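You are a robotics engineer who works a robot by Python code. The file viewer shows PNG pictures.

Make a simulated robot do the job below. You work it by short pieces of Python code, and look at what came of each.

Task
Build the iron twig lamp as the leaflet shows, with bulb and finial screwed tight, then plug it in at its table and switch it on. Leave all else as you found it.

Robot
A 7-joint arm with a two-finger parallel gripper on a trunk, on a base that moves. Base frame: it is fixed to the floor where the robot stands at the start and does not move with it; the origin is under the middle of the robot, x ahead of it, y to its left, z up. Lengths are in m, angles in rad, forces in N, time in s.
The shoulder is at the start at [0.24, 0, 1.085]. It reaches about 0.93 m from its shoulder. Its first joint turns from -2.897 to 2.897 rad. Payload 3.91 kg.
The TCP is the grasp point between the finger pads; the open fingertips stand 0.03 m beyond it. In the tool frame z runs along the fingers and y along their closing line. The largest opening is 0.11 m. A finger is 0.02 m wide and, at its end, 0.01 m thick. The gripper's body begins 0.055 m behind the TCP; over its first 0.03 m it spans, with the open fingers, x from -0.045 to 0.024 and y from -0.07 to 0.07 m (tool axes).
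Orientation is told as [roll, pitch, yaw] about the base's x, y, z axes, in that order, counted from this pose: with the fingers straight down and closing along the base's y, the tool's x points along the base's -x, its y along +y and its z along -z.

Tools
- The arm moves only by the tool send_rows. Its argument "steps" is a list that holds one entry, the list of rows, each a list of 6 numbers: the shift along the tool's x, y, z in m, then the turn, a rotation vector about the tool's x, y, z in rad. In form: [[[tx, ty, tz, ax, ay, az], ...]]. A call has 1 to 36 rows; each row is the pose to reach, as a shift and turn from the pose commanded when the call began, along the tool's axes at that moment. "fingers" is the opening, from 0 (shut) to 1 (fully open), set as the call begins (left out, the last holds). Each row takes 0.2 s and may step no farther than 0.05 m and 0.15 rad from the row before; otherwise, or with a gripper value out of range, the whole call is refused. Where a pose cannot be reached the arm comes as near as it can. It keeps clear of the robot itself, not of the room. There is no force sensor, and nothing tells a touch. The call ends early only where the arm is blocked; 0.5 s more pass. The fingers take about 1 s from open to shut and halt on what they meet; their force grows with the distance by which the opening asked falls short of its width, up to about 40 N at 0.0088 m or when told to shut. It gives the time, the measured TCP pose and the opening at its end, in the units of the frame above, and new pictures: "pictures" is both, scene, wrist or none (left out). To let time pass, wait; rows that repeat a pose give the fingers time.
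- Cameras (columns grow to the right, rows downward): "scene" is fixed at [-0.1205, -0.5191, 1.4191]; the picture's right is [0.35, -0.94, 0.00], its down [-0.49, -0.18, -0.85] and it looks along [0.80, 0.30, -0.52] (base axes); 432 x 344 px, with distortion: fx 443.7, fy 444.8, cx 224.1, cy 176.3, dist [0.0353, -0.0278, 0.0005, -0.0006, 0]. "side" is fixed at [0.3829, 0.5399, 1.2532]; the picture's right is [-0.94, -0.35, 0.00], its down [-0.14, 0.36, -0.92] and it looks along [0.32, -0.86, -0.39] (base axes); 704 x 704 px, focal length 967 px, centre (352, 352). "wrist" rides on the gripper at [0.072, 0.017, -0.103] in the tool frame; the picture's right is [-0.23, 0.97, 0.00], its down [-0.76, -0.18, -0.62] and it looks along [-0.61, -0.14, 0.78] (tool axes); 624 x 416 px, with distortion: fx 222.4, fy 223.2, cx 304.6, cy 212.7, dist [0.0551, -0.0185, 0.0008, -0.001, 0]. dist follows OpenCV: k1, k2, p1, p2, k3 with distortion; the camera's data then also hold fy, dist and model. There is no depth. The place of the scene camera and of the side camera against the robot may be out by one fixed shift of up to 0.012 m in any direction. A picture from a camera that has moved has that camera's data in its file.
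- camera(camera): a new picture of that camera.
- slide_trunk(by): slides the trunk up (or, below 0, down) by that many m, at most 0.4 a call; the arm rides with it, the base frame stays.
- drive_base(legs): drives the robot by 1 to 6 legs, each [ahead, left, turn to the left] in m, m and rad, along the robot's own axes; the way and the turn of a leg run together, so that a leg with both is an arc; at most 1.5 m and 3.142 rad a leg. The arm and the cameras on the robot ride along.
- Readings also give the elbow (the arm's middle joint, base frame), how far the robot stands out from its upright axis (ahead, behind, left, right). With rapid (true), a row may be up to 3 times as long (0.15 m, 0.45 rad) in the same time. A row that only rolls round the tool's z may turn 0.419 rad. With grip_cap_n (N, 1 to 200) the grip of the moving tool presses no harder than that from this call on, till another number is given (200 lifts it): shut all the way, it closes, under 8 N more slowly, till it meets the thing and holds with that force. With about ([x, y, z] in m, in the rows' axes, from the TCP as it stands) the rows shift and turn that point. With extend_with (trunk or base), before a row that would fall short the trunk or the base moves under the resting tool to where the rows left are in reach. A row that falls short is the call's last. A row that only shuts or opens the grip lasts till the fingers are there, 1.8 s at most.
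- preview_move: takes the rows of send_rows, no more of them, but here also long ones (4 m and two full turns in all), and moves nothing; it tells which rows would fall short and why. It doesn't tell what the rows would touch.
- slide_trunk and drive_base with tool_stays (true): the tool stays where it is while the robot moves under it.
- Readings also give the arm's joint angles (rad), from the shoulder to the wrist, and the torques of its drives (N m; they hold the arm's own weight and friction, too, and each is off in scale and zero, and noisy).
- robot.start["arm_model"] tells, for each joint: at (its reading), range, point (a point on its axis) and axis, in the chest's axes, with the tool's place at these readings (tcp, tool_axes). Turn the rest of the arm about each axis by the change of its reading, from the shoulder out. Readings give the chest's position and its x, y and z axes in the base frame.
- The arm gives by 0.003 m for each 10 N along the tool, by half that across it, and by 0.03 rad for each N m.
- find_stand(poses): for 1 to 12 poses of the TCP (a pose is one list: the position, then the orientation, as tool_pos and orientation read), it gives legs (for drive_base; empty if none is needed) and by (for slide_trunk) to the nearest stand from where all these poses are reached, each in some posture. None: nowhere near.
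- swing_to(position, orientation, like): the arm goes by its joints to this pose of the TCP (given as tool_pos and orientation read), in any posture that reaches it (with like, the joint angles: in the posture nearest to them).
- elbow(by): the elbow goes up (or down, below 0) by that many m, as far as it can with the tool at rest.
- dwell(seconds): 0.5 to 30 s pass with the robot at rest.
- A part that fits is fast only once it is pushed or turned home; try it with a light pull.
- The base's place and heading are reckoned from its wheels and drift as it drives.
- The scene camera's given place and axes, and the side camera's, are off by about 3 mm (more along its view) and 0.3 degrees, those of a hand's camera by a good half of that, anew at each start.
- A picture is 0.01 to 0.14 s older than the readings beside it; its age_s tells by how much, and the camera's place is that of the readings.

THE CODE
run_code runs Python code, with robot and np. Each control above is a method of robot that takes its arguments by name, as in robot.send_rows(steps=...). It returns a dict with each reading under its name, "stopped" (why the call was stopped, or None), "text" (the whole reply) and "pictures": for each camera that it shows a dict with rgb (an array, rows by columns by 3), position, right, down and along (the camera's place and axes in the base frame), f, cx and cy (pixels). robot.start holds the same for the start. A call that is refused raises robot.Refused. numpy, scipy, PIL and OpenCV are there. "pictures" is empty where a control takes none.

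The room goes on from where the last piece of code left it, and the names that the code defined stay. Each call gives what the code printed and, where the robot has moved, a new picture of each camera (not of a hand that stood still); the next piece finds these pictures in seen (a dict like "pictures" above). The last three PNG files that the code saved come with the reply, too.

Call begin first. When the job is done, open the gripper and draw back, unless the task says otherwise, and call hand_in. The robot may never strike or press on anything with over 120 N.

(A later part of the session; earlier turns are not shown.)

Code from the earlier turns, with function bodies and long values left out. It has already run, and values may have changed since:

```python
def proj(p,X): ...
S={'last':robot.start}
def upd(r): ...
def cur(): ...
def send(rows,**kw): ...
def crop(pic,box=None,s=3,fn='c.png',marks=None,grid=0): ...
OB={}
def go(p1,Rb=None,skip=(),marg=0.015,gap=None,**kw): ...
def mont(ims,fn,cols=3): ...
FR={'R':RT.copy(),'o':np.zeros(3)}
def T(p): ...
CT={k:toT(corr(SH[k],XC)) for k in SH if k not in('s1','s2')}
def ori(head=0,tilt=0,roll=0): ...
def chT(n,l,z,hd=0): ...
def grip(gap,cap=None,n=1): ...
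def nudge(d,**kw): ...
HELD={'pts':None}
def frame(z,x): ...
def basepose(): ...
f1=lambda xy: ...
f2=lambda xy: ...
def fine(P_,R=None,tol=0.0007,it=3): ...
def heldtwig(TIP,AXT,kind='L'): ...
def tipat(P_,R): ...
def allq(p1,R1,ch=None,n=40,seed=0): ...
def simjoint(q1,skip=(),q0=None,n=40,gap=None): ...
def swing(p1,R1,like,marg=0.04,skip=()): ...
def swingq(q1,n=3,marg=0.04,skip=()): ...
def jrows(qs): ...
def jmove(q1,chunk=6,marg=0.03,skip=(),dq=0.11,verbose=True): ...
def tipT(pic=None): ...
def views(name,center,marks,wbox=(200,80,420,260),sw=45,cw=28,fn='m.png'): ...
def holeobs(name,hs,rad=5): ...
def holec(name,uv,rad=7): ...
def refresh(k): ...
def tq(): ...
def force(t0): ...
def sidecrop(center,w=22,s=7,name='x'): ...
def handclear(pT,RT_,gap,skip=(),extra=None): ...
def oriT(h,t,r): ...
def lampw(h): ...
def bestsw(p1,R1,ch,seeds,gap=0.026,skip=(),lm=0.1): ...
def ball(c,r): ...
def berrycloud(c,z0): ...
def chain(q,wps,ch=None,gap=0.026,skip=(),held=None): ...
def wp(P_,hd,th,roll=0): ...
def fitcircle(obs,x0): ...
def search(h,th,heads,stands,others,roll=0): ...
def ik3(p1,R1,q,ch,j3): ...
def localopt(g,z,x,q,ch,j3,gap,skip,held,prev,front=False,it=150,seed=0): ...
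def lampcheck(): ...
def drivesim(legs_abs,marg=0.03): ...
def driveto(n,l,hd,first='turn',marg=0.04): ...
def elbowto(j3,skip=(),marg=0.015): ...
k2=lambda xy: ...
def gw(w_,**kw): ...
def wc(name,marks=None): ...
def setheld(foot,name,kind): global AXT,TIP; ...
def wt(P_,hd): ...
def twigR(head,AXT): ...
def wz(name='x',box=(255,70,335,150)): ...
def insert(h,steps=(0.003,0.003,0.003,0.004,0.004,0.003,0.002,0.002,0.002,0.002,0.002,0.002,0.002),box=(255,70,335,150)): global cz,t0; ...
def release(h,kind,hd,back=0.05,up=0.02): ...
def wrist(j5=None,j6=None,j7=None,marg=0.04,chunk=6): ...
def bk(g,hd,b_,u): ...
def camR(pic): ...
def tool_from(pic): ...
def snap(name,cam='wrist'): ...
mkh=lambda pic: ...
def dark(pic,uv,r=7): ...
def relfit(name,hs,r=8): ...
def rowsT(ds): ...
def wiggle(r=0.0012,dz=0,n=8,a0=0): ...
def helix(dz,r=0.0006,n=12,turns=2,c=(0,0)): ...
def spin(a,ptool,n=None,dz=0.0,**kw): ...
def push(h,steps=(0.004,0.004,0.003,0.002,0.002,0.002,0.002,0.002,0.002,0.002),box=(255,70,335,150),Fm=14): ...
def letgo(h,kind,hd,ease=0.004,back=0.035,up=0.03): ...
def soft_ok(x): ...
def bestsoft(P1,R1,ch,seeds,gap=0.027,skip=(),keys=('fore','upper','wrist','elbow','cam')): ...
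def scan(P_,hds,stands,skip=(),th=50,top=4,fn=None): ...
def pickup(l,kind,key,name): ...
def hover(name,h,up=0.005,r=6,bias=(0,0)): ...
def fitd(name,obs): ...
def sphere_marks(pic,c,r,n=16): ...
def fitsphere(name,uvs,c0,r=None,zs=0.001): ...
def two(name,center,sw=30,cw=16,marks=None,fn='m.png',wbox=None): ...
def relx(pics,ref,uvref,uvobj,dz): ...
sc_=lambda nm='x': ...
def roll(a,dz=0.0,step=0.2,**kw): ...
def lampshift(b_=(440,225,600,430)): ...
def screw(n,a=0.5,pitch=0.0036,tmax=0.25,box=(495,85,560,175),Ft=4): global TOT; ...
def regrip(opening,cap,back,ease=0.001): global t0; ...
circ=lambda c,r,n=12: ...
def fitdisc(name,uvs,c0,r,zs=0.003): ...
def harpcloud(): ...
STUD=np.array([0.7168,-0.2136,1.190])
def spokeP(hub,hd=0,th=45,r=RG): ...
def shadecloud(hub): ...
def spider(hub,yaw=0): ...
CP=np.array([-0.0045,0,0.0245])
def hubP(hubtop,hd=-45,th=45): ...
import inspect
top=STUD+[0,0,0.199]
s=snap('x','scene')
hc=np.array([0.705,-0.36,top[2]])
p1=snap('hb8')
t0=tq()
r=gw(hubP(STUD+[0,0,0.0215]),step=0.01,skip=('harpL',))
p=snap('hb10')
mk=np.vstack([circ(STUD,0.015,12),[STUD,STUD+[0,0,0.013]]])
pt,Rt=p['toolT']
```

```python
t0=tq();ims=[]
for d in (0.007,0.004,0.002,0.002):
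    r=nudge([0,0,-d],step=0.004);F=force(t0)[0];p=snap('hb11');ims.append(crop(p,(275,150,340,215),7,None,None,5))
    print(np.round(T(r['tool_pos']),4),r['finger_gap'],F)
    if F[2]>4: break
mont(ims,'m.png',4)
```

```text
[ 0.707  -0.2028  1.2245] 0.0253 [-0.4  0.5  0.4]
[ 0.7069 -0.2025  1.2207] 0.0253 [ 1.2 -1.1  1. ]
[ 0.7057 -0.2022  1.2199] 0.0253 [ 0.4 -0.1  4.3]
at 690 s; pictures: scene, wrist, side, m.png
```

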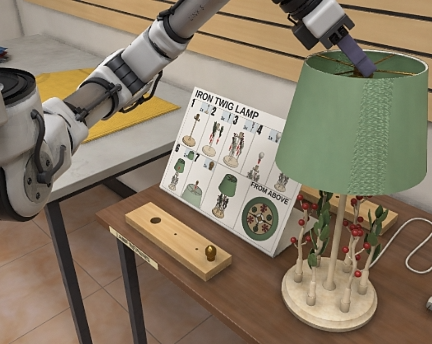

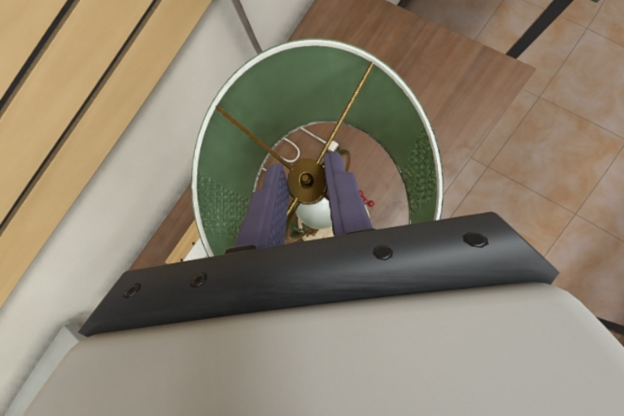

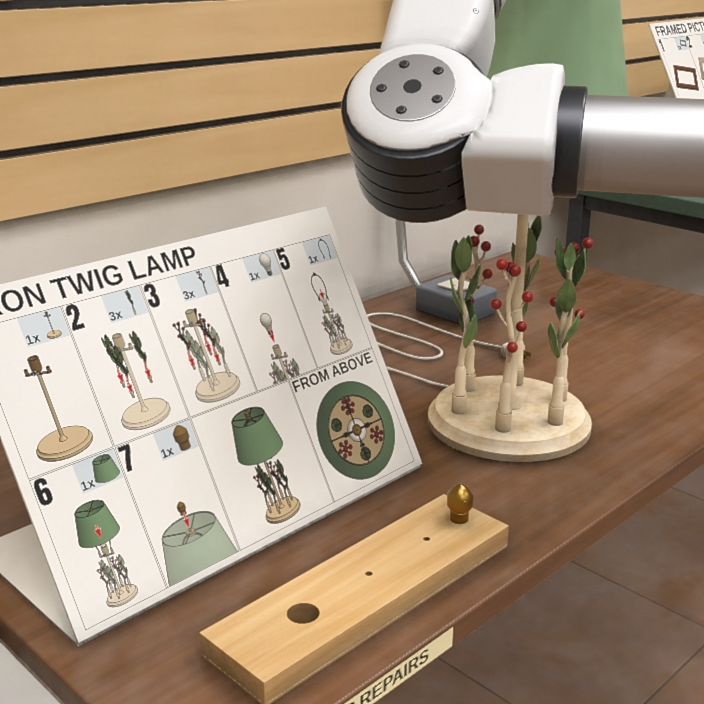

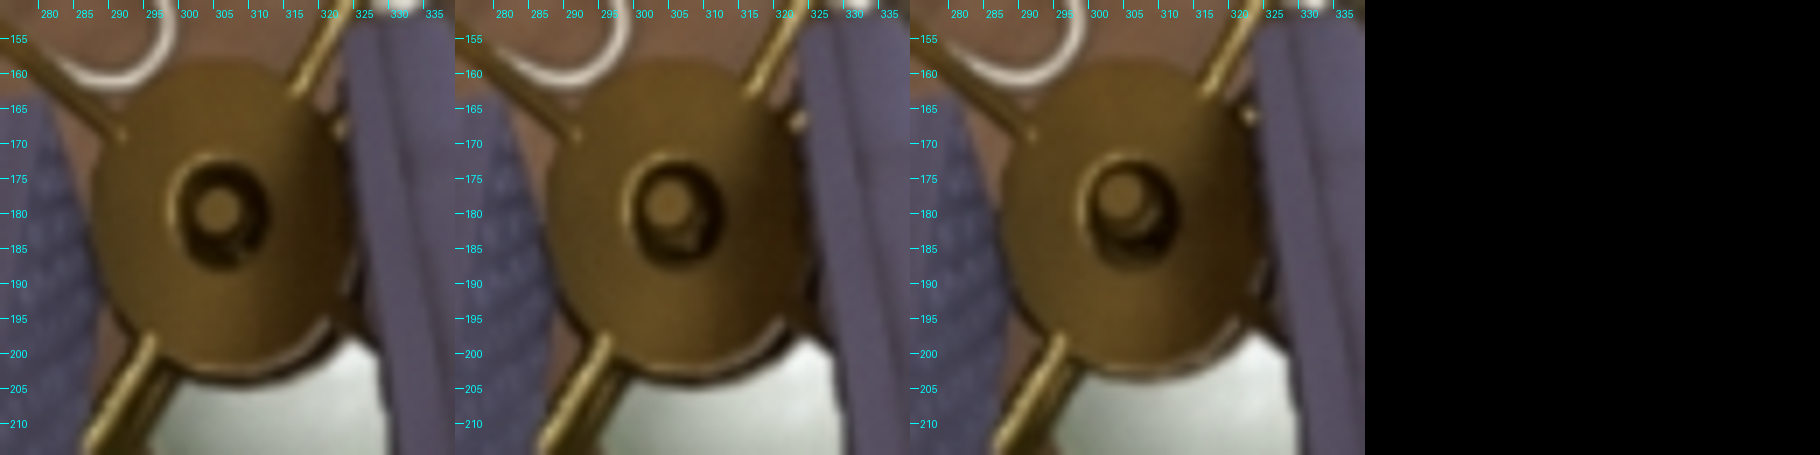

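```python
nudge([0,0,0.0008]);ims=[]
for g in (0.029,0.038):
    r=grip(g,n=2);p=snap('hb12');ims.append(crop(p,(265,140,350,225),7,None,None,5));print(r['finger_gap'],force(t0)[0])
HELD['pts']=None
mont(ims,'m.png',4)
```

```text
0.0294 [-0.2 -0.1  1.7]
0.0376 [0.2 0.6 1.8]
at 693 s; pictures: scene, wrist, side
```

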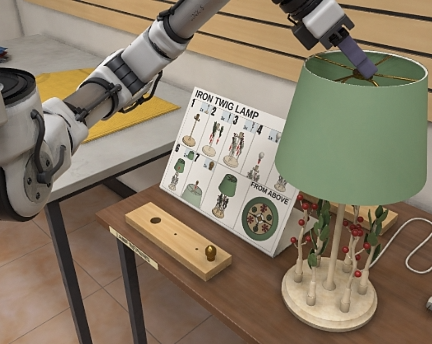

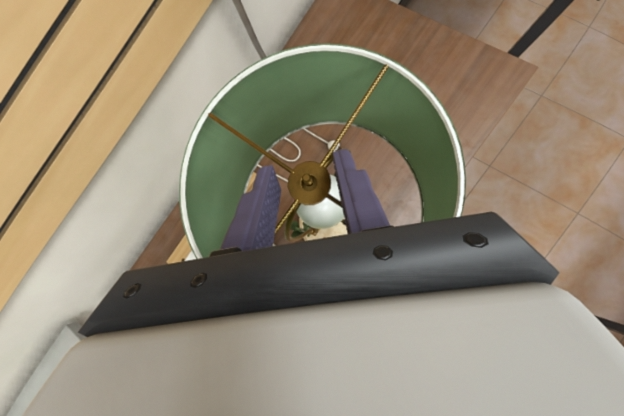

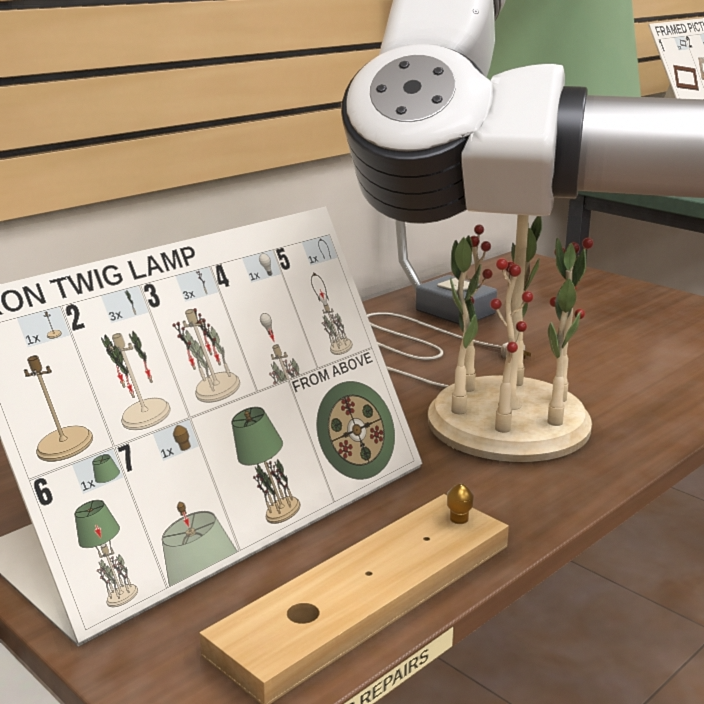

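```python
nudge([0,0,0.012],step=0.004);nudge([-0.01,0.01,0.03],step=0.015)
p=snap('hb13');hub=STUD+[0,0,0.0035]
mk=np.vstack([circ(hub,0.015,12),circ(hub+[0,0,0.008],0.088,36),circ(hub-[0,0,0.164],0.122,36),[STUD+[0,0,0.013]]])
s=snap('x','scene')
mont([crop(p,(180,50,470,270),3.6,None,proj(p,mk),10),crop(s,(260,30,432,220),4.2,None,proj(s,mk),10)],'m.png',2)
```

```text
at 695 s; pictures: scene, wrist, side
```

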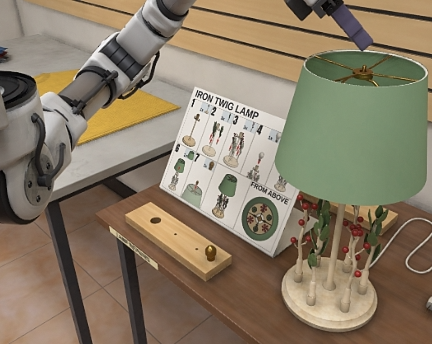

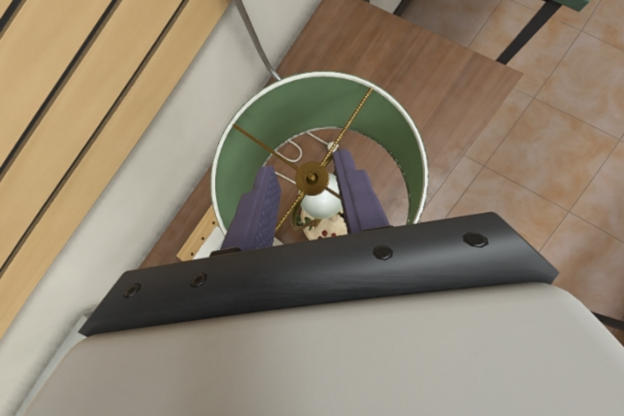

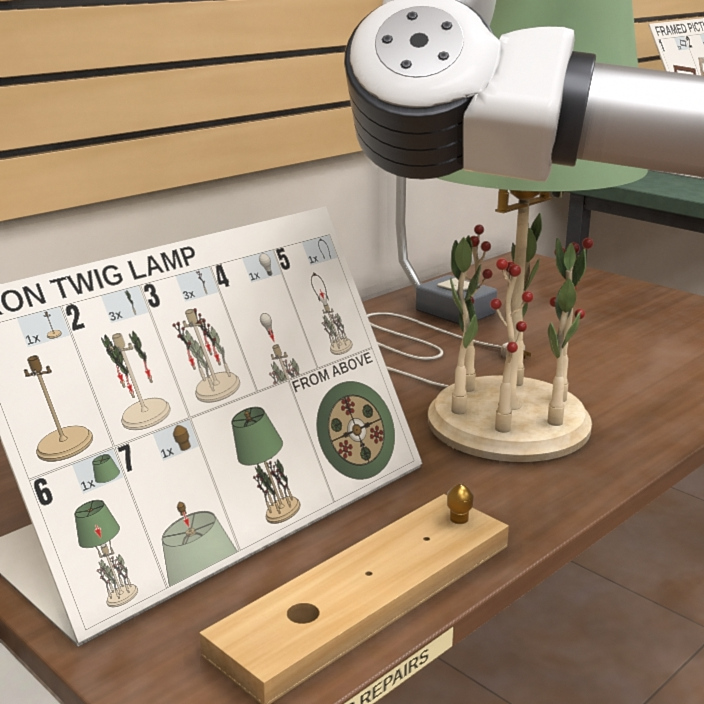

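```python
import os
print(os.getcwd(),[(f,os.path.getsize(f)) for f in os.listdir('.') if f.endswith('.png')])
crop(p,(180,50,470,270),3.6,'c.png',proj(p,mk),10)
```

```text
/workdir/runs/start0 [('a.png', 279113), ('c2.png', 294937), ('c.png', 243172), ('s.png', 1175671), ('l.png', 1454287), ('c1.png', 626932), ('c3.png', 244141), ('o.png', 812315), ('m.png', 816468), ('b.png', 1066291)]
at 695 s; pictures: c.png
```

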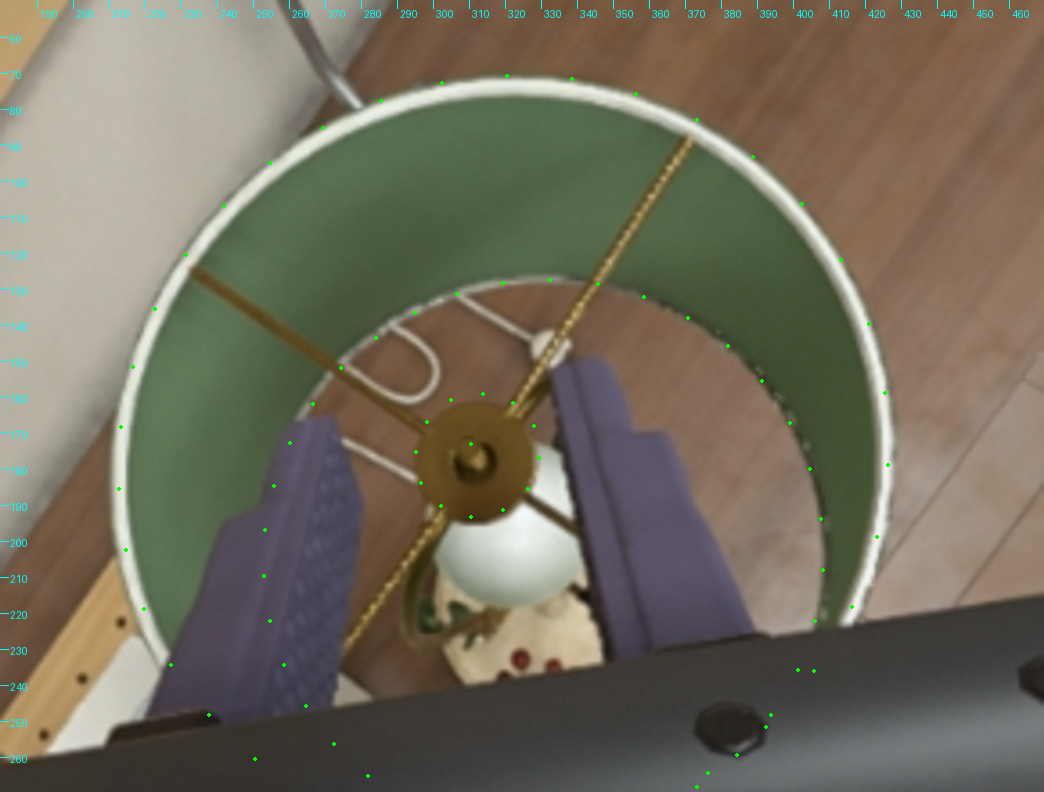

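```python
OB['shadeL']=shadecloud(STUD+[0,0,0.0035])
FIN=np.array([0.603,0.020,0.763])
s=snap('fs0','side');c=snap('fc0','scene')
u1=proj(s,FIN);u2=proj(c,FIN);print(u1,u2)
mk=np.array([FIN+[0,0,z] for z in(-0.021,-0.01,0,0.01,0.02)])
mont([crop(s,(u1[0]-30,u1[1]-30,u1[0]+30,u1[1]+30),12,None,proj(s,mk),5),crop(c,(u2[0]-16,u2[1]-16,u2[0]+16,u2[1]+16),22,None,proj(c,mk),5)],'m.png',2)
print(S['last']['joint angles'],basepose(),S['last'].get('chest'))
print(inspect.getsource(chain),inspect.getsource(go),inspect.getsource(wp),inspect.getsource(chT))
```

```text
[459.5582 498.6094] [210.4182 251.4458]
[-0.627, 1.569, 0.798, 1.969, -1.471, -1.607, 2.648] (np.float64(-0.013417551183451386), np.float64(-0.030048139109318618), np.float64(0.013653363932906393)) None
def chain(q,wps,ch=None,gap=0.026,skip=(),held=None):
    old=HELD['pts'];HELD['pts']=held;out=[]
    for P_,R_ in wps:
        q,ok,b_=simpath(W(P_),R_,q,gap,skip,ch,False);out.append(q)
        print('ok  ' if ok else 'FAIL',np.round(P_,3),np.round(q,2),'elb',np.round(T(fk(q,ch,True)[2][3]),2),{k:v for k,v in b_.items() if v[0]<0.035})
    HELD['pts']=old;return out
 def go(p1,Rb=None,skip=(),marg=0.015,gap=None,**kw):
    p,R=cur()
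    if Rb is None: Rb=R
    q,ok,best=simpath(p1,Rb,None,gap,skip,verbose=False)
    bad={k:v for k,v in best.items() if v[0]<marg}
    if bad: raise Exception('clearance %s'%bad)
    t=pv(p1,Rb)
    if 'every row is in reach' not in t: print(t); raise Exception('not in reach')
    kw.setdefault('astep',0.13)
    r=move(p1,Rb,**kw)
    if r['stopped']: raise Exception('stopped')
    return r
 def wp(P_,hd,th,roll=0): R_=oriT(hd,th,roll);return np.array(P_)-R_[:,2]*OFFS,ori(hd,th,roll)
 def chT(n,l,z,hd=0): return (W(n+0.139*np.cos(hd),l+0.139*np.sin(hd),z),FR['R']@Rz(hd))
at 695 s; pictures: m.png
```

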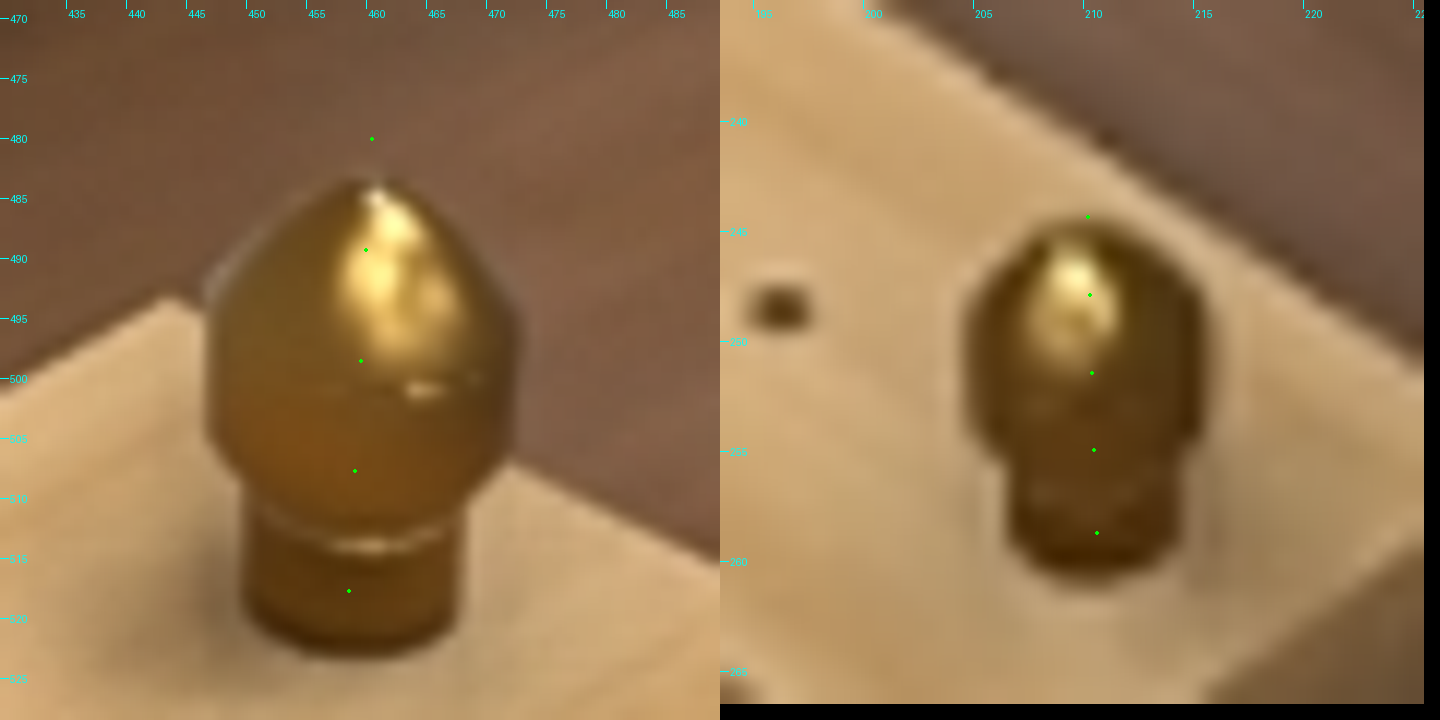

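```python
print({k:v for k,v in S['last'].items() if k not in('pictures','text')})
print(S['last']['text'][-900:])
q0=np.array(S['last']['joint angles'])
for hd in(-45,):
  wps=[([0.66,-0.16,1.31],ori(-45,40,180)),([0.58,-0.02,1.25],ori(-30,25,180)),([0.58,0.02,1.0],ori(-10,5,180)),([0.603,0.02,0.85],ori(0,0,180)),([0.603,0.02,0.781],ori(0,0,180)),
    ([0.603,0.02,0.9],ori(0,0,180)),([0.60,0.0,1.26],ori(0,0,180)),([0.7168,-0.2136,1.26],ori(0,0,180)),([0.7168,-0.2136,1.235],ori(0,0,180))]
  Q=chain(q0,wps,gap=0.04)
```

```text
{'stopped': None, 'time': 695.0, 'tool_pos': [0.545, -0.4618, 1.2615], 'orientation': [-0.006, 0.783, 1.912], 'finger_gap': 0.0376, 'joint angles': [-0.627, 1.569, 0.798, 1.969, -1.471, -1.607, 2.648], 'joint torques': [0.37, 14.61, -7.26, -0.88, 0.43, 0.75, -0.1], 'elbow': [0.5508, -0.0602, 1.1673], "joints allow a turn about the tool's z of": [0.349, -5.76], 'trunk travel left (down, up)': [-0.659, 0.024], 'robot x, y, heading': [-0.0279, -0.012, -0.427], 'stands out': [0.747, 0.34, 0.34, 0.34], 'chest position': [0.1025, -0.0666, 1.1397], 'chest axes': [[0.9098, -0.4151, 0.0], [0.4151, 0.9098, -0.0001], [0.0001, 0.0, 1.0]]}
time: 695.0
tool_pos: [0.545, -0.4618, 1.2615]
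orientation: [-0.006, 0.783, 1.912]
finger_gap: 0.0376
joint angles: [-0.627, 1.569, 0.798, 1.969, -1.471, -1.607, 2.648]
joint torques: [0.37, 14.61, -7.26, -0.88, 0.43, 0.75, -0.1]
elbow: [0.5508, -0.0602, 1.1673]
joints allow a turn about the tool's z of: [0.349, -5.76]
trunk travel left (down, up): [-0.659, 0.024]
robot x, y, heading: [-0.0279, -0.012, -0.427]
stands out: [0.747, 0.34, 0.34, 0.34]
chest position: [0.1025, -0.0666, 1.1397]
chest axes: [[0.9098, -0.4151, 0.0], [0.4151, 0.9098, -0.0001], [0.0001, 0.0, 1.0]]
ok   [ 0.66 -0.16  1.31] [-0.65  1.68  0.69  1.91 -1.64 -1.75  2.63] elb [0.52 0.18 1.21] {}
ok   [ 0.58 -0.02  1.25] [-0.99  1.6   0.63  2.14 -1.87 -1.99  2.46] elb [0.44 0.27 1.18] {}
ok   [0.58 0.02 1.  ] [-1.2   1.26  1.22  2.35 -1.51 -1.98  2.26] elb [0.38 0.29 1.04] {}
ok   [0.603 0.02  0.85 ] [-1.26  1.09  1.59  2.21 -1.17 -1.84  2.25] elb [0.36 0.27 0.97] {}
ok   [0.603 0.02  0.781] [-1.3   1.03  1.74  2.14 -1.03 -1.72  2.31] elb [0.34 0.26 0.95] {'finger': (0.009, 'finial')}
ok   [0.603 0.02  0.9  ] [-1.21  1.14  1.46  2.23 -1.28 -1.92  2.21] elb [0.37 0.27 0.99] {'finger': (0.009, 'finial')}
ok   [0.6  0.   1.26] [-1.09  1.98  0.96  1.83 -2.17 -1.99  2.15] elb [0.4  0.25 1.3 ] {}
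ok   [ 0.717 -0.214  1.26 ] [-0.38  2.11  1.34  1.29 -2.05 -1.91  2.09] elb [0.52 0.06 1.33] {'finger': (0.027, 'harpL')}
ok   [ 0.717 -0.214  1.235] [-0.4   2.08  1.35  1.36 -2.04 -1.86  2.07] elb [0.53 0.07 1.32] {'finger': (0.016, 'harpL')}
at 695 s; pictures: none, as the robot has not moved
```

```python
gw(([0.66,-0.16,1.31],ori(-45,40,180)))
gw(([0.60,-0.03,1.25],ori(-30,35,180)))
gw(([0.60,0.02,1.0],ori(-10,15,180)))
gw(([0.603,0.02,0.86],ori(0,0,180)))
p=snap('f1');u=proj(p,FIN);print(u)
gw(([0.603,0.02,0.825],ori(0,0,180)))
p2=snap('f2');u2=proj(p2,FIN)
mk=np.array([FIN+[0,0,z] for z in(-0.021,-0.01,0,0.01,0.017)])
mont([crop(p,(u[0]-40,u[1]-40,u[0]+40,u[1]+40),10,None,proj(p,mk),5),crop(p2,(u2[0]-40,u2[1]-40,u2[0]+40,u2[1]+40),10,None,proj(p2,mk),5)],'m.png',2)
```

```text
[ 0.66  -0.159  1.312] [-0.677, 1.688, 0.7, 1.916, -1.656, -1.726, 2.642] {}
[ 0.599 -0.031  1.247] [-1.114, 1.625, 0.696, 2.199, -1.801, -1.731, 2.517] {}
[0.602 0.021 1.002] [-1.311, 1.419, 1.325, 2.386, -1.45, -1.676, 2.302] {}
[0.602 0.021 0.861] [-1.251, 1.3, 1.67, 2.22, -1.293, -1.655, 2.189] {}
[304.8136 130.9525]
[0.603 0.019 0.823] [-1.25, 1.258, 1.751, 2.183, -1.211, -1.607, 2.197] {'finger': (0.015, 'finial')}
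at 703 s; pictures: scene, wrist, side, m.png
```

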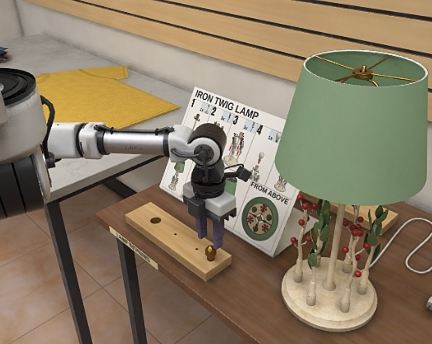

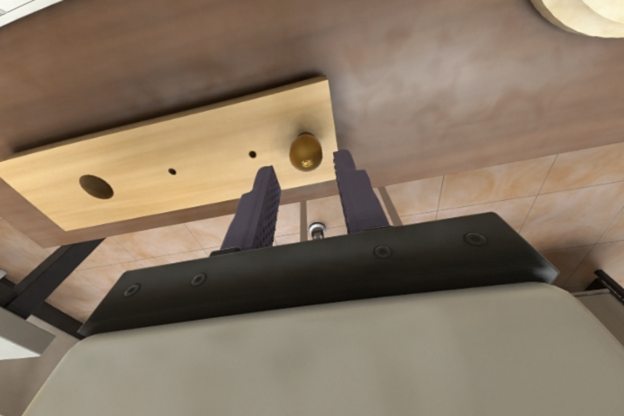

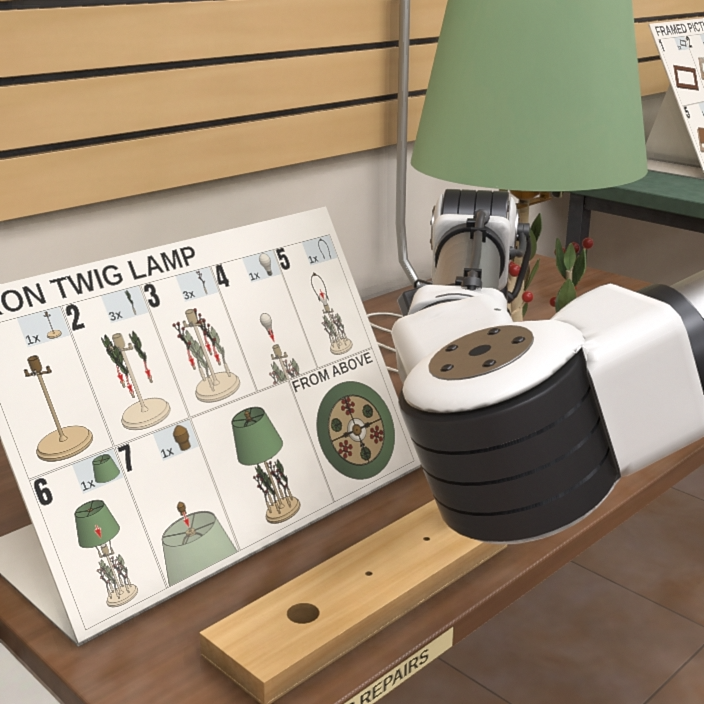

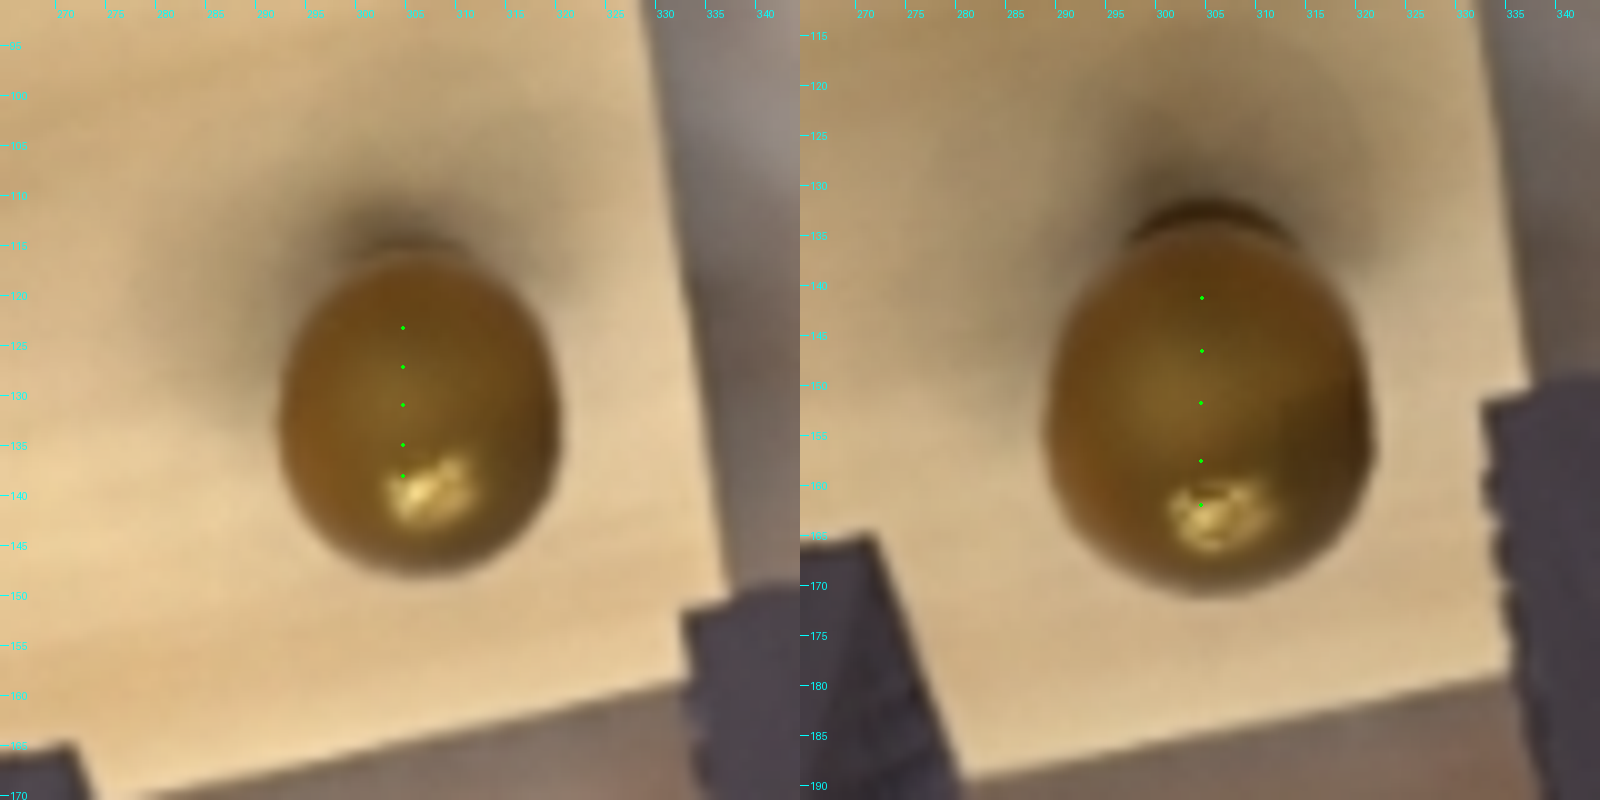

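```python
ims=[];
for k in range(4):
    if k: r=roll(-np.pi/2,step=0.3)
    p=snap('fr%d'%k);print(S['last']['joint angles'],p['toolT'][0],p['toolT'][1][:,2])
    ims.append(crop(p,(280,125,330,180),9,None,None,5))
mont(ims,'m.png',4)
```

```text
[-1.25, 1.258, 1.751, 2.183, -1.211, -1.607, 2.197] [0.6023 0.0198 0.8221] [ 0.0012  0.0022 -1.    ]
[-1.264, 1.15, 1.698, 2.176, -1.157, -1.71, 0.661] [0.6036 0.0199 0.8231] [-0.0059  0.0017 -1.    ]
[-1.264, 1.155, 1.698, 2.18, -1.159, -1.709, -0.908] [0.6027 0.0183 0.8235] [-0.0024  0.0015 -1.    ]
[-1.271, 1.089, 1.663, 2.178, -1.122, -1.772, -2.445] [0.6033 0.0185 0.8239] [-0.0037 -0.0015 -1.    ]
at 708 s; pictures: scene, wrist, side, m.png
```

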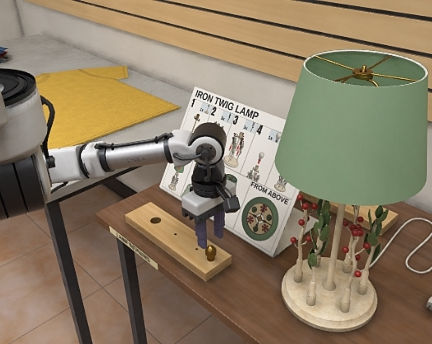

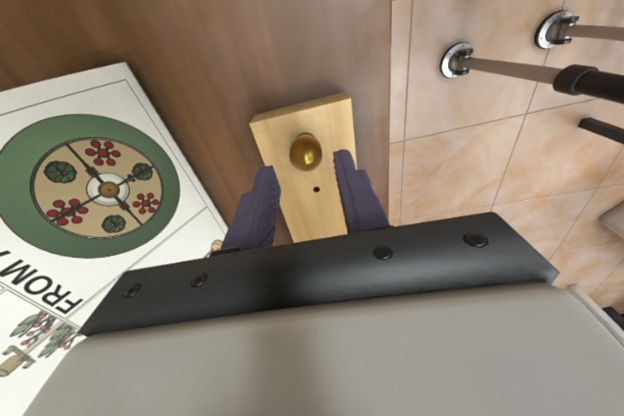

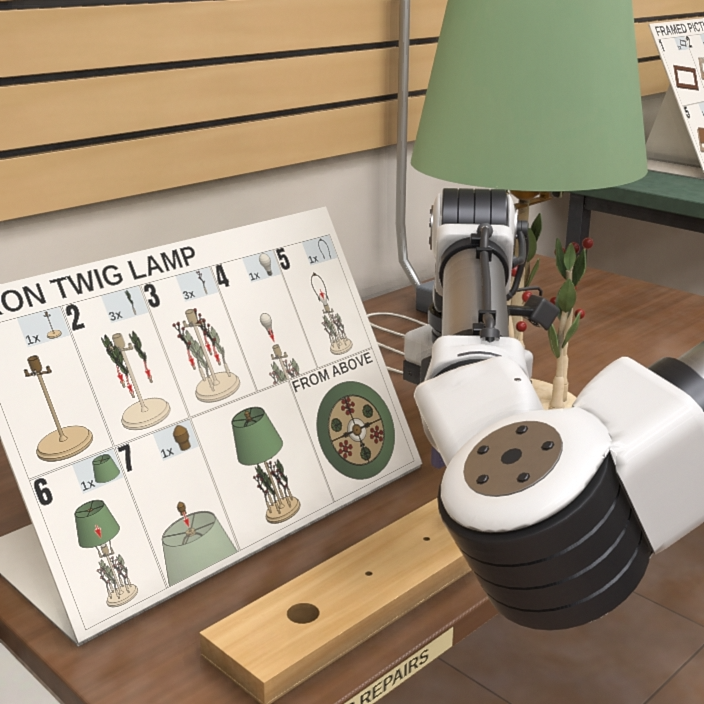

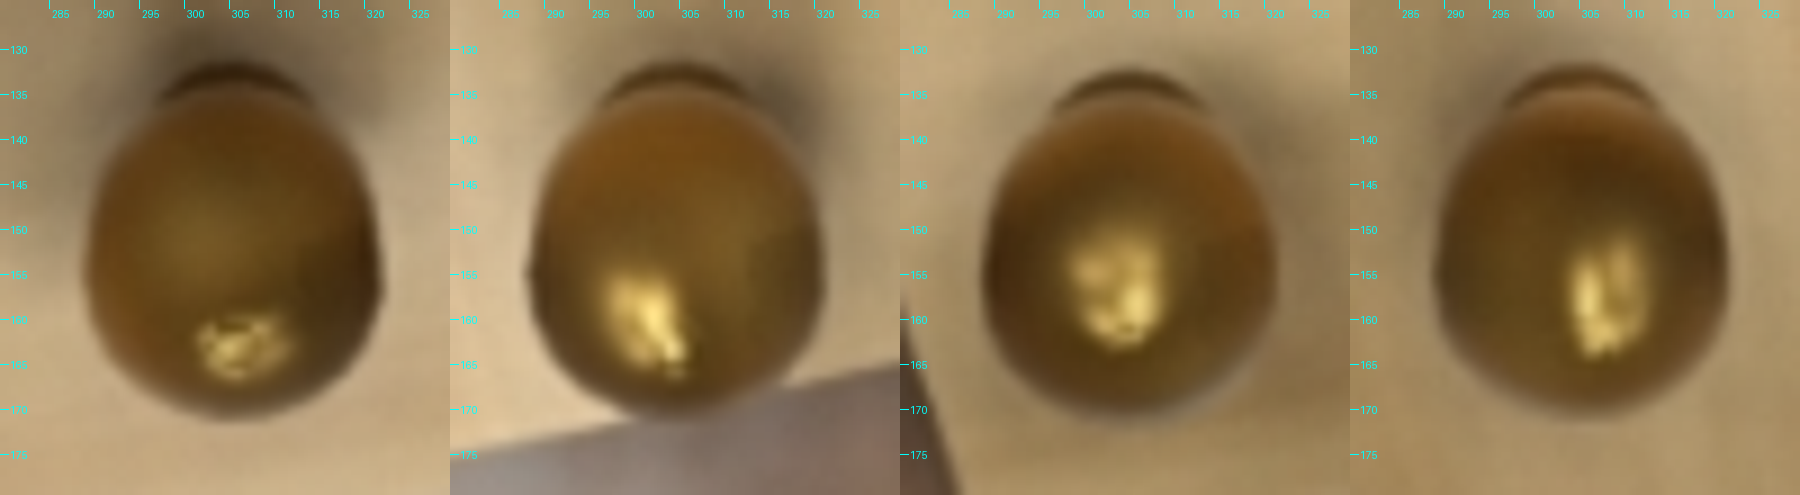

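```python
t0=tq()
r=nudge([0,0,-0.0425],step=0.015);print(T(r['tool_pos']),force(t0))
p0=snap('fg0')
r=grip(0.0,cap=6,n=2);print(r['finger_gap']);r=grip(0.0,cap=15,n=2);print(r['finger_gap'],force(t0))
p1=snap('fg1');ZF0=T(r['tool_pos'])[2]
r=nudge([0,0,0.02],step=0.004);print(r['finger_gap'],force(t0))
p2=snap('fg2')
b=(265,140,345,225)
mont([crop(x,b,6,None,None,5) for x in(p0,p1,p2)]+[crop(snap('x','scene'),(185,215,235,270),9,None)],'m.png',4)
```

```text
[0.605  0.0178 0.782 ] (array([ 2.1, -0.3, -0.9]), array([ 0.04,  0.37, -0.01]))
0.024
0.0238 (array([ 1.3,  0.4, -1.7]), array([-0.07,  0.11, -0.03]))
0.0238 (array([ 1.4, -0.2, -2. ]), array([0.08, 0.08, 0.01]))
at 713 s; pictures: scene, wrist, side, m.png
```

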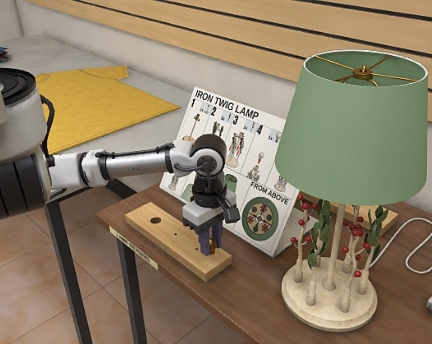

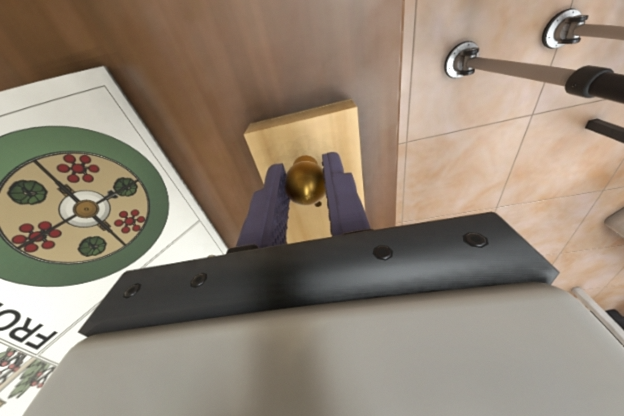

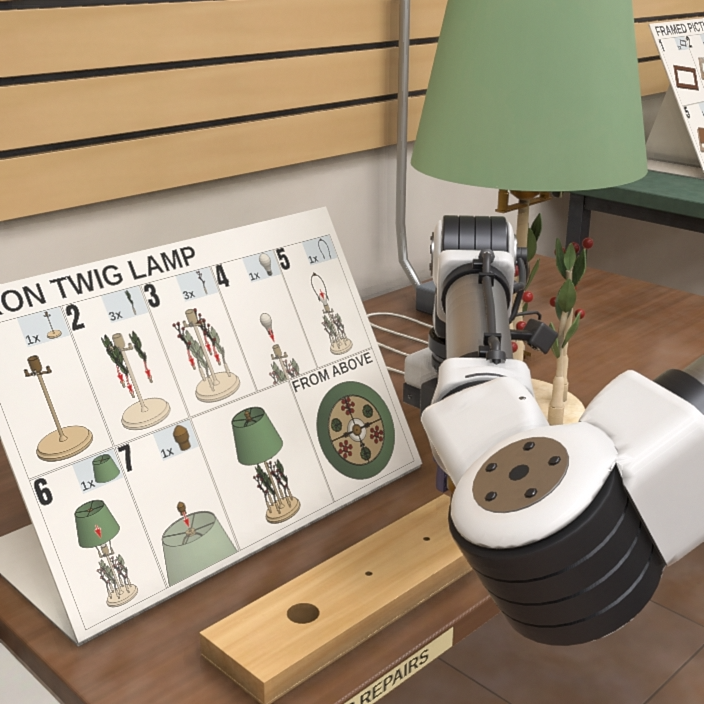

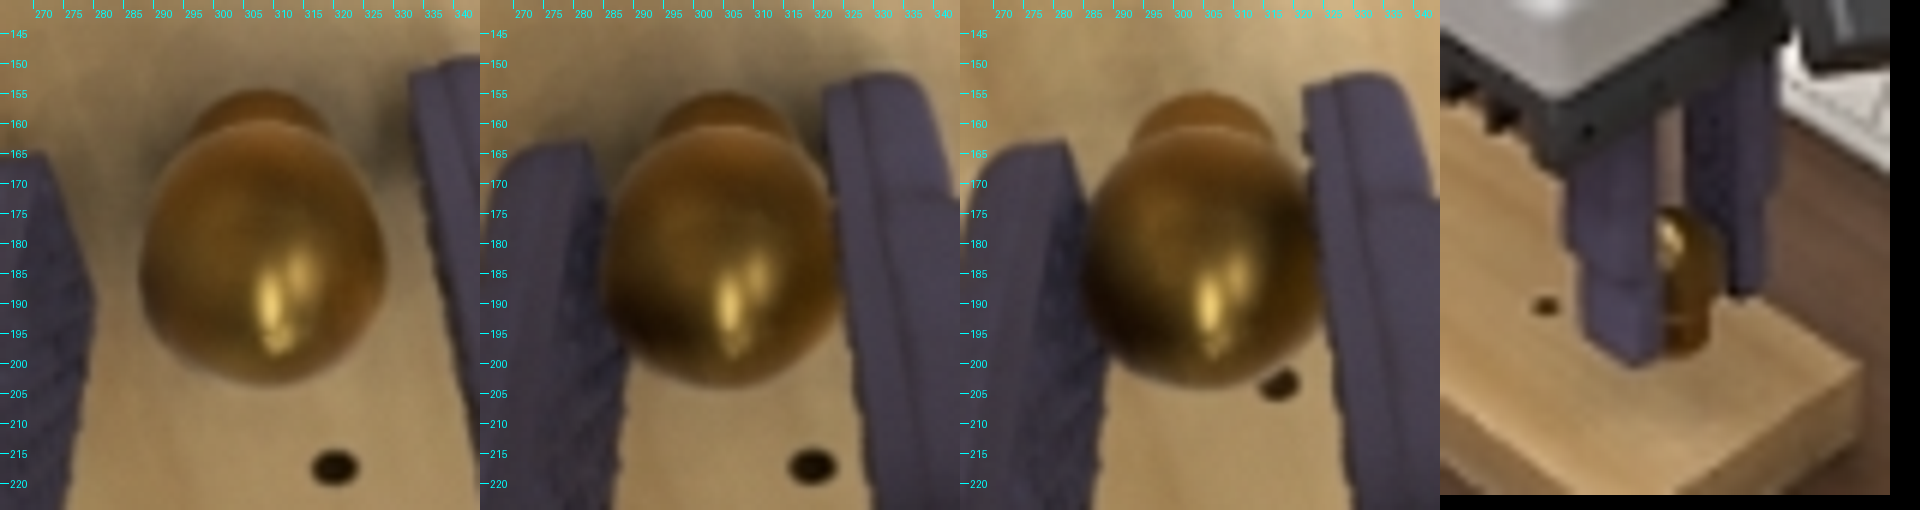

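```python
p=CT['fg2'];pt,Rt=p['toolT']
def finmarks(base,R_=np.eye(3)):
    return np.vstack([base+circ(np.array([0,0,z]),r_,16)@R_.T for z,r_ in((0,0.008),(0.021,0.012))]+[[base+R_@[0,0,0.038]]])
b0=pt+Rt@[0,0,0.0395]
crop(p,(275,145,335,215),12,'c.png',proj(p,finmarks(b0)),5)
print(pt,Rt)
RV=cur()[1].copy()
from scipy.spatial.transform import Rotation as Rot
def tilted(R_,deg,axis=(0,-1,0)): return Rot.from_rotvec(np.radians(deg)*(FR['R']@np.array(axis,float))).as_matrix()@R_
for rr in(90,-90): print(rr,np.round(ori(0,0,rr).T@RV,3))
HF=np.array([[0.008*np.cos(a),0.008*np.sin(a),0.04] for a in np.arange(8)*np.pi/4])
q0=np.array(S['last']['joint angles'])
print(FR['R'].T@tilted(RV,20)[:,2])
wps=[([0.60,0.02,0.9],RV),([0.60,0.02,1.05],tilted(RV,15)),([0.62,-0.02,1.27],tilted(RV,25)),([0.7168,-0.2136,1.275],tilted(RV,5)),([0.7168,-0.2136,1.26],RV),([0.7168,-0.2136,1.24],RV)]
Q=chain(q0,wps,gap=0.024,skip=('finial',),held=HF)
```

```text
[0.6023 0.0188 0.8021] [[ 0.0025 -1.     -0.0013]
 [-1.     -0.0025  0.0031]
 [-0.0031  0.0013 -1.    ]]
90 [[-1.    -0.004  0.001]
 [ 0.004 -1.     0.001]
 [ 0.001  0.001  1.   ]]
-90 [[ 1.     0.004 -0.001]
 [-0.004  1.    -0.001]
 [ 0.001  0.001  1.   ]]
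[ 0.343   0.001  -0.9394]
ok   [0.6  0.02 0.9 ] [-1.23  1.16  1.48  2.24 -1.29 -1.89 -2.51] elb [0.37 0.28 1.  ] {'held': (0.033, 'rack1')}
ok   [0.6  0.02 1.05] [-1.18  1.32  1.11  2.36 -1.47 -1.95 -2.62] elb [0.39 0.29 1.07] {}
ok   [ 0.62 -0.02  1.27] [-0.99  1.78  0.76  2.04 -1.75 -1.99 -2.67] elb [0.43 0.26 1.24] {}
ok   [ 0.717 -0.214  1.275] [-0.36  2.01  1.17  1.34 -1.86 -1.99 -2.68] elb [0.54 0.06 1.31] {'held': (0.031, 'shadeL')}
ok   [ 0.717 -0.214  1.26 ] [-0.35  2.01  1.23  1.3  -1.94 -1.99 -2.67] elb [0.54 0.06 1.31] {'finger': (0.03, 'harpL'), 'held': (0.019, 'harpL')}
ok   [ 0.717 -0.214  1.24 ] [-0.37  1.98  1.24  1.36 -1.93 -1.96 -2.69] elb [0.54 0.07 1.3 ] {'finger': (0.014, 'harpL'), 'held': (0.008, 'harpL')}
at 713 s; pictures: c.png
```

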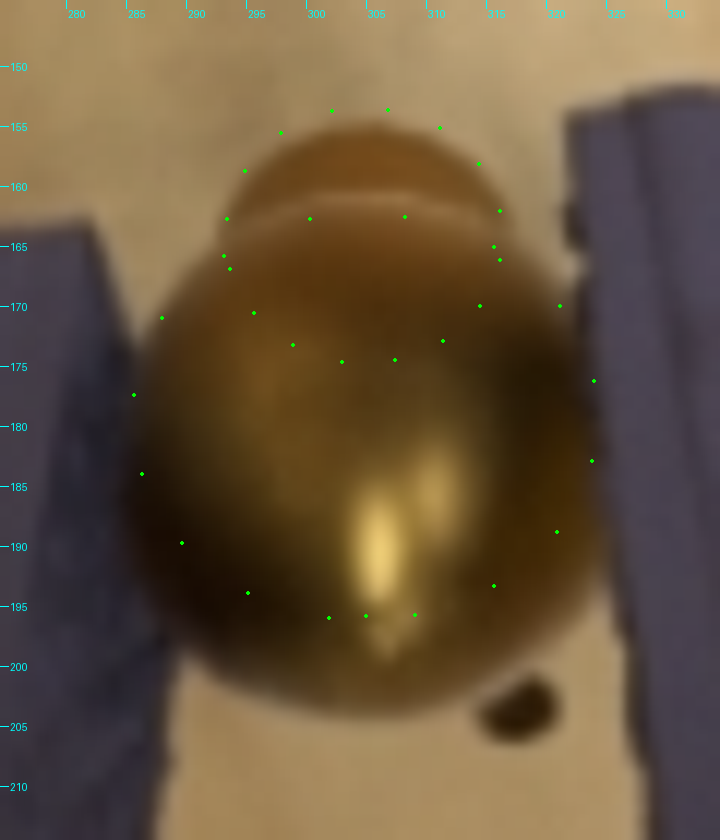

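```python
for nm,v_ in(('fr0',131.4),('fr1',131.4),('fr2',132.3),('fr3',131.6),('fg0',154.4),('fg2',154.9)):
    p=CT[nm];pt,Rt=p['toolT']
    ds=np.arange(0.03,0.1,0.0001);vs=[proj(p,pt+Rt@[0.008*np.cos(0.23),0.008*np.sin(0.23),d])[1] for d in ds]
    print(nm,ds[np.argmin(abs(np.array(vs)-v_))],pt[2])
HELD['pts']=HF;OB.pop('finial',None)
gw(([0.60,0.02,0.9],RV))
r=robot.slide_trunk(by=0.02);print(r['text'][:300])
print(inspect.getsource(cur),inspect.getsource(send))
```

```text
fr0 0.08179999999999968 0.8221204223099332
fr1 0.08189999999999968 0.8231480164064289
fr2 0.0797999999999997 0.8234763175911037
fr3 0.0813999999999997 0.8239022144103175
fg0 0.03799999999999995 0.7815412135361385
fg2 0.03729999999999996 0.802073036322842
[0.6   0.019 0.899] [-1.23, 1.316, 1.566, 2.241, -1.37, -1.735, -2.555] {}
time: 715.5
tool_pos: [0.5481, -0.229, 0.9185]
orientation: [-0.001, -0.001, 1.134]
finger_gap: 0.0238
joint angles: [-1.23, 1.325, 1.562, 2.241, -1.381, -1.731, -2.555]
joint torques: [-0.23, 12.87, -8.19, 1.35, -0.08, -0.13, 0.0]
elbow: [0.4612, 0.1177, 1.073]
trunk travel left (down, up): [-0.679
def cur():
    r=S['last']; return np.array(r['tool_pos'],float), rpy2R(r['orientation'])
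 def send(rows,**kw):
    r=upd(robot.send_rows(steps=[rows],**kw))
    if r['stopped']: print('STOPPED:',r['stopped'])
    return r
at 716 s; pictures: scene, wrist, side
```

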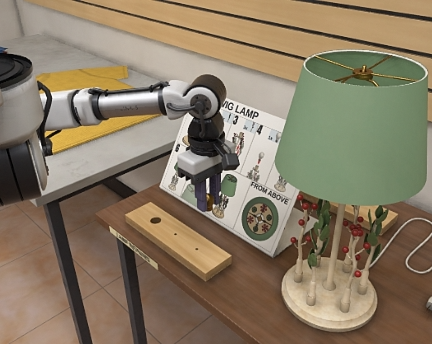

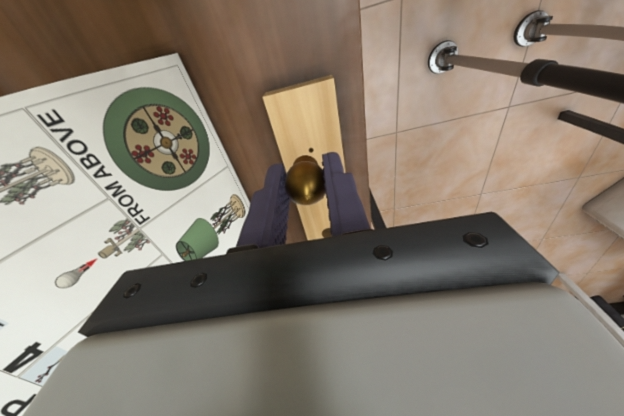

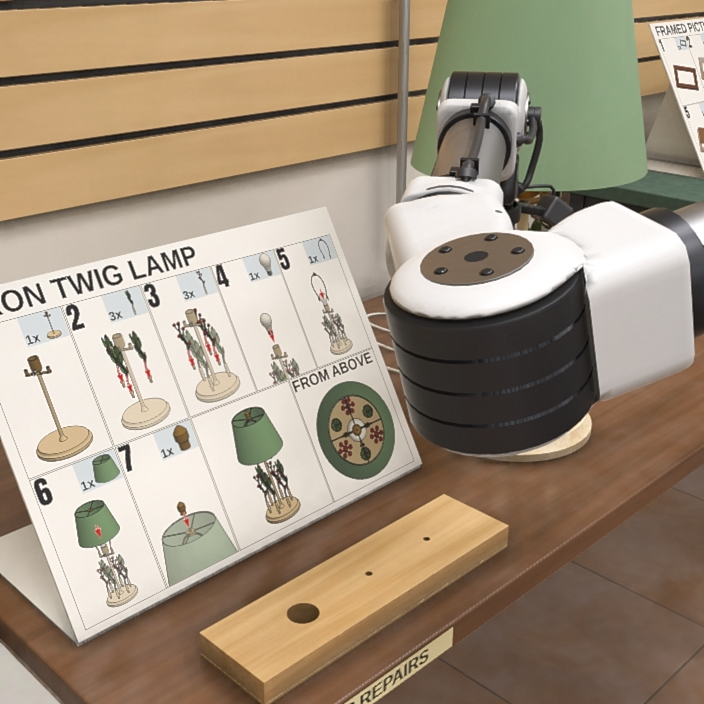

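```python
upd(r);RV=ori(0,0,-90)
gw(([0.60,0.02,1.05],tilted(RV,15)))
gw(([0.62,-0.02,1.28],tilted(RV,25)))
gw(([0.7168,-0.2136,1.28],tilted(RV,5)))
gw(([0.7168,-0.2136,1.265],RV))
p=snap('fv0');mk=np.vstack([circ(STUD+[0,0,0.0035],0.015,12),[STUD+[0,0,0.0035],STUD+[0,0,0.013]]])
s=snap('x','scene');print(p['toolT'])
mont([crop(p,(265,110,345,200),9,None,proj(p,mk),5),crop(s,(330,20,400,95),10,None,proj(s,mk),5)],'m.png',2)
```

```text
[0.601 0.018 1.05 ] [-1.271, 1.501, 1.279, 2.379, -1.503, -1.705, -2.634] {}
[ 0.617 -0.017  1.282] [-1.178, 1.93, 0.862, 2.075, -1.874, -1.74, -2.618] {}
[ 0.714 -0.214  1.278] [-0.424, 2.101, 1.314, 1.403, -1.99, -1.838, -2.662] {}
[ 0.718 -0.215  1.266] [-0.393, 2.063, 1.335, 1.346, -2.025, -1.878, -2.646] {'finger': (0.034, 'harpL'), 'held': (0.023, 'harpL')}
(array([ 0.7174, -0.2145,  1.2646]), array([[ 0.0006, -1.    , -0.001 ],
       [-1.    , -0.0006, -0.0044],
       [ 0.0044,  0.001 , -1.    ]]))
at 722 s; pictures: scene, wrist, side, m.png
```

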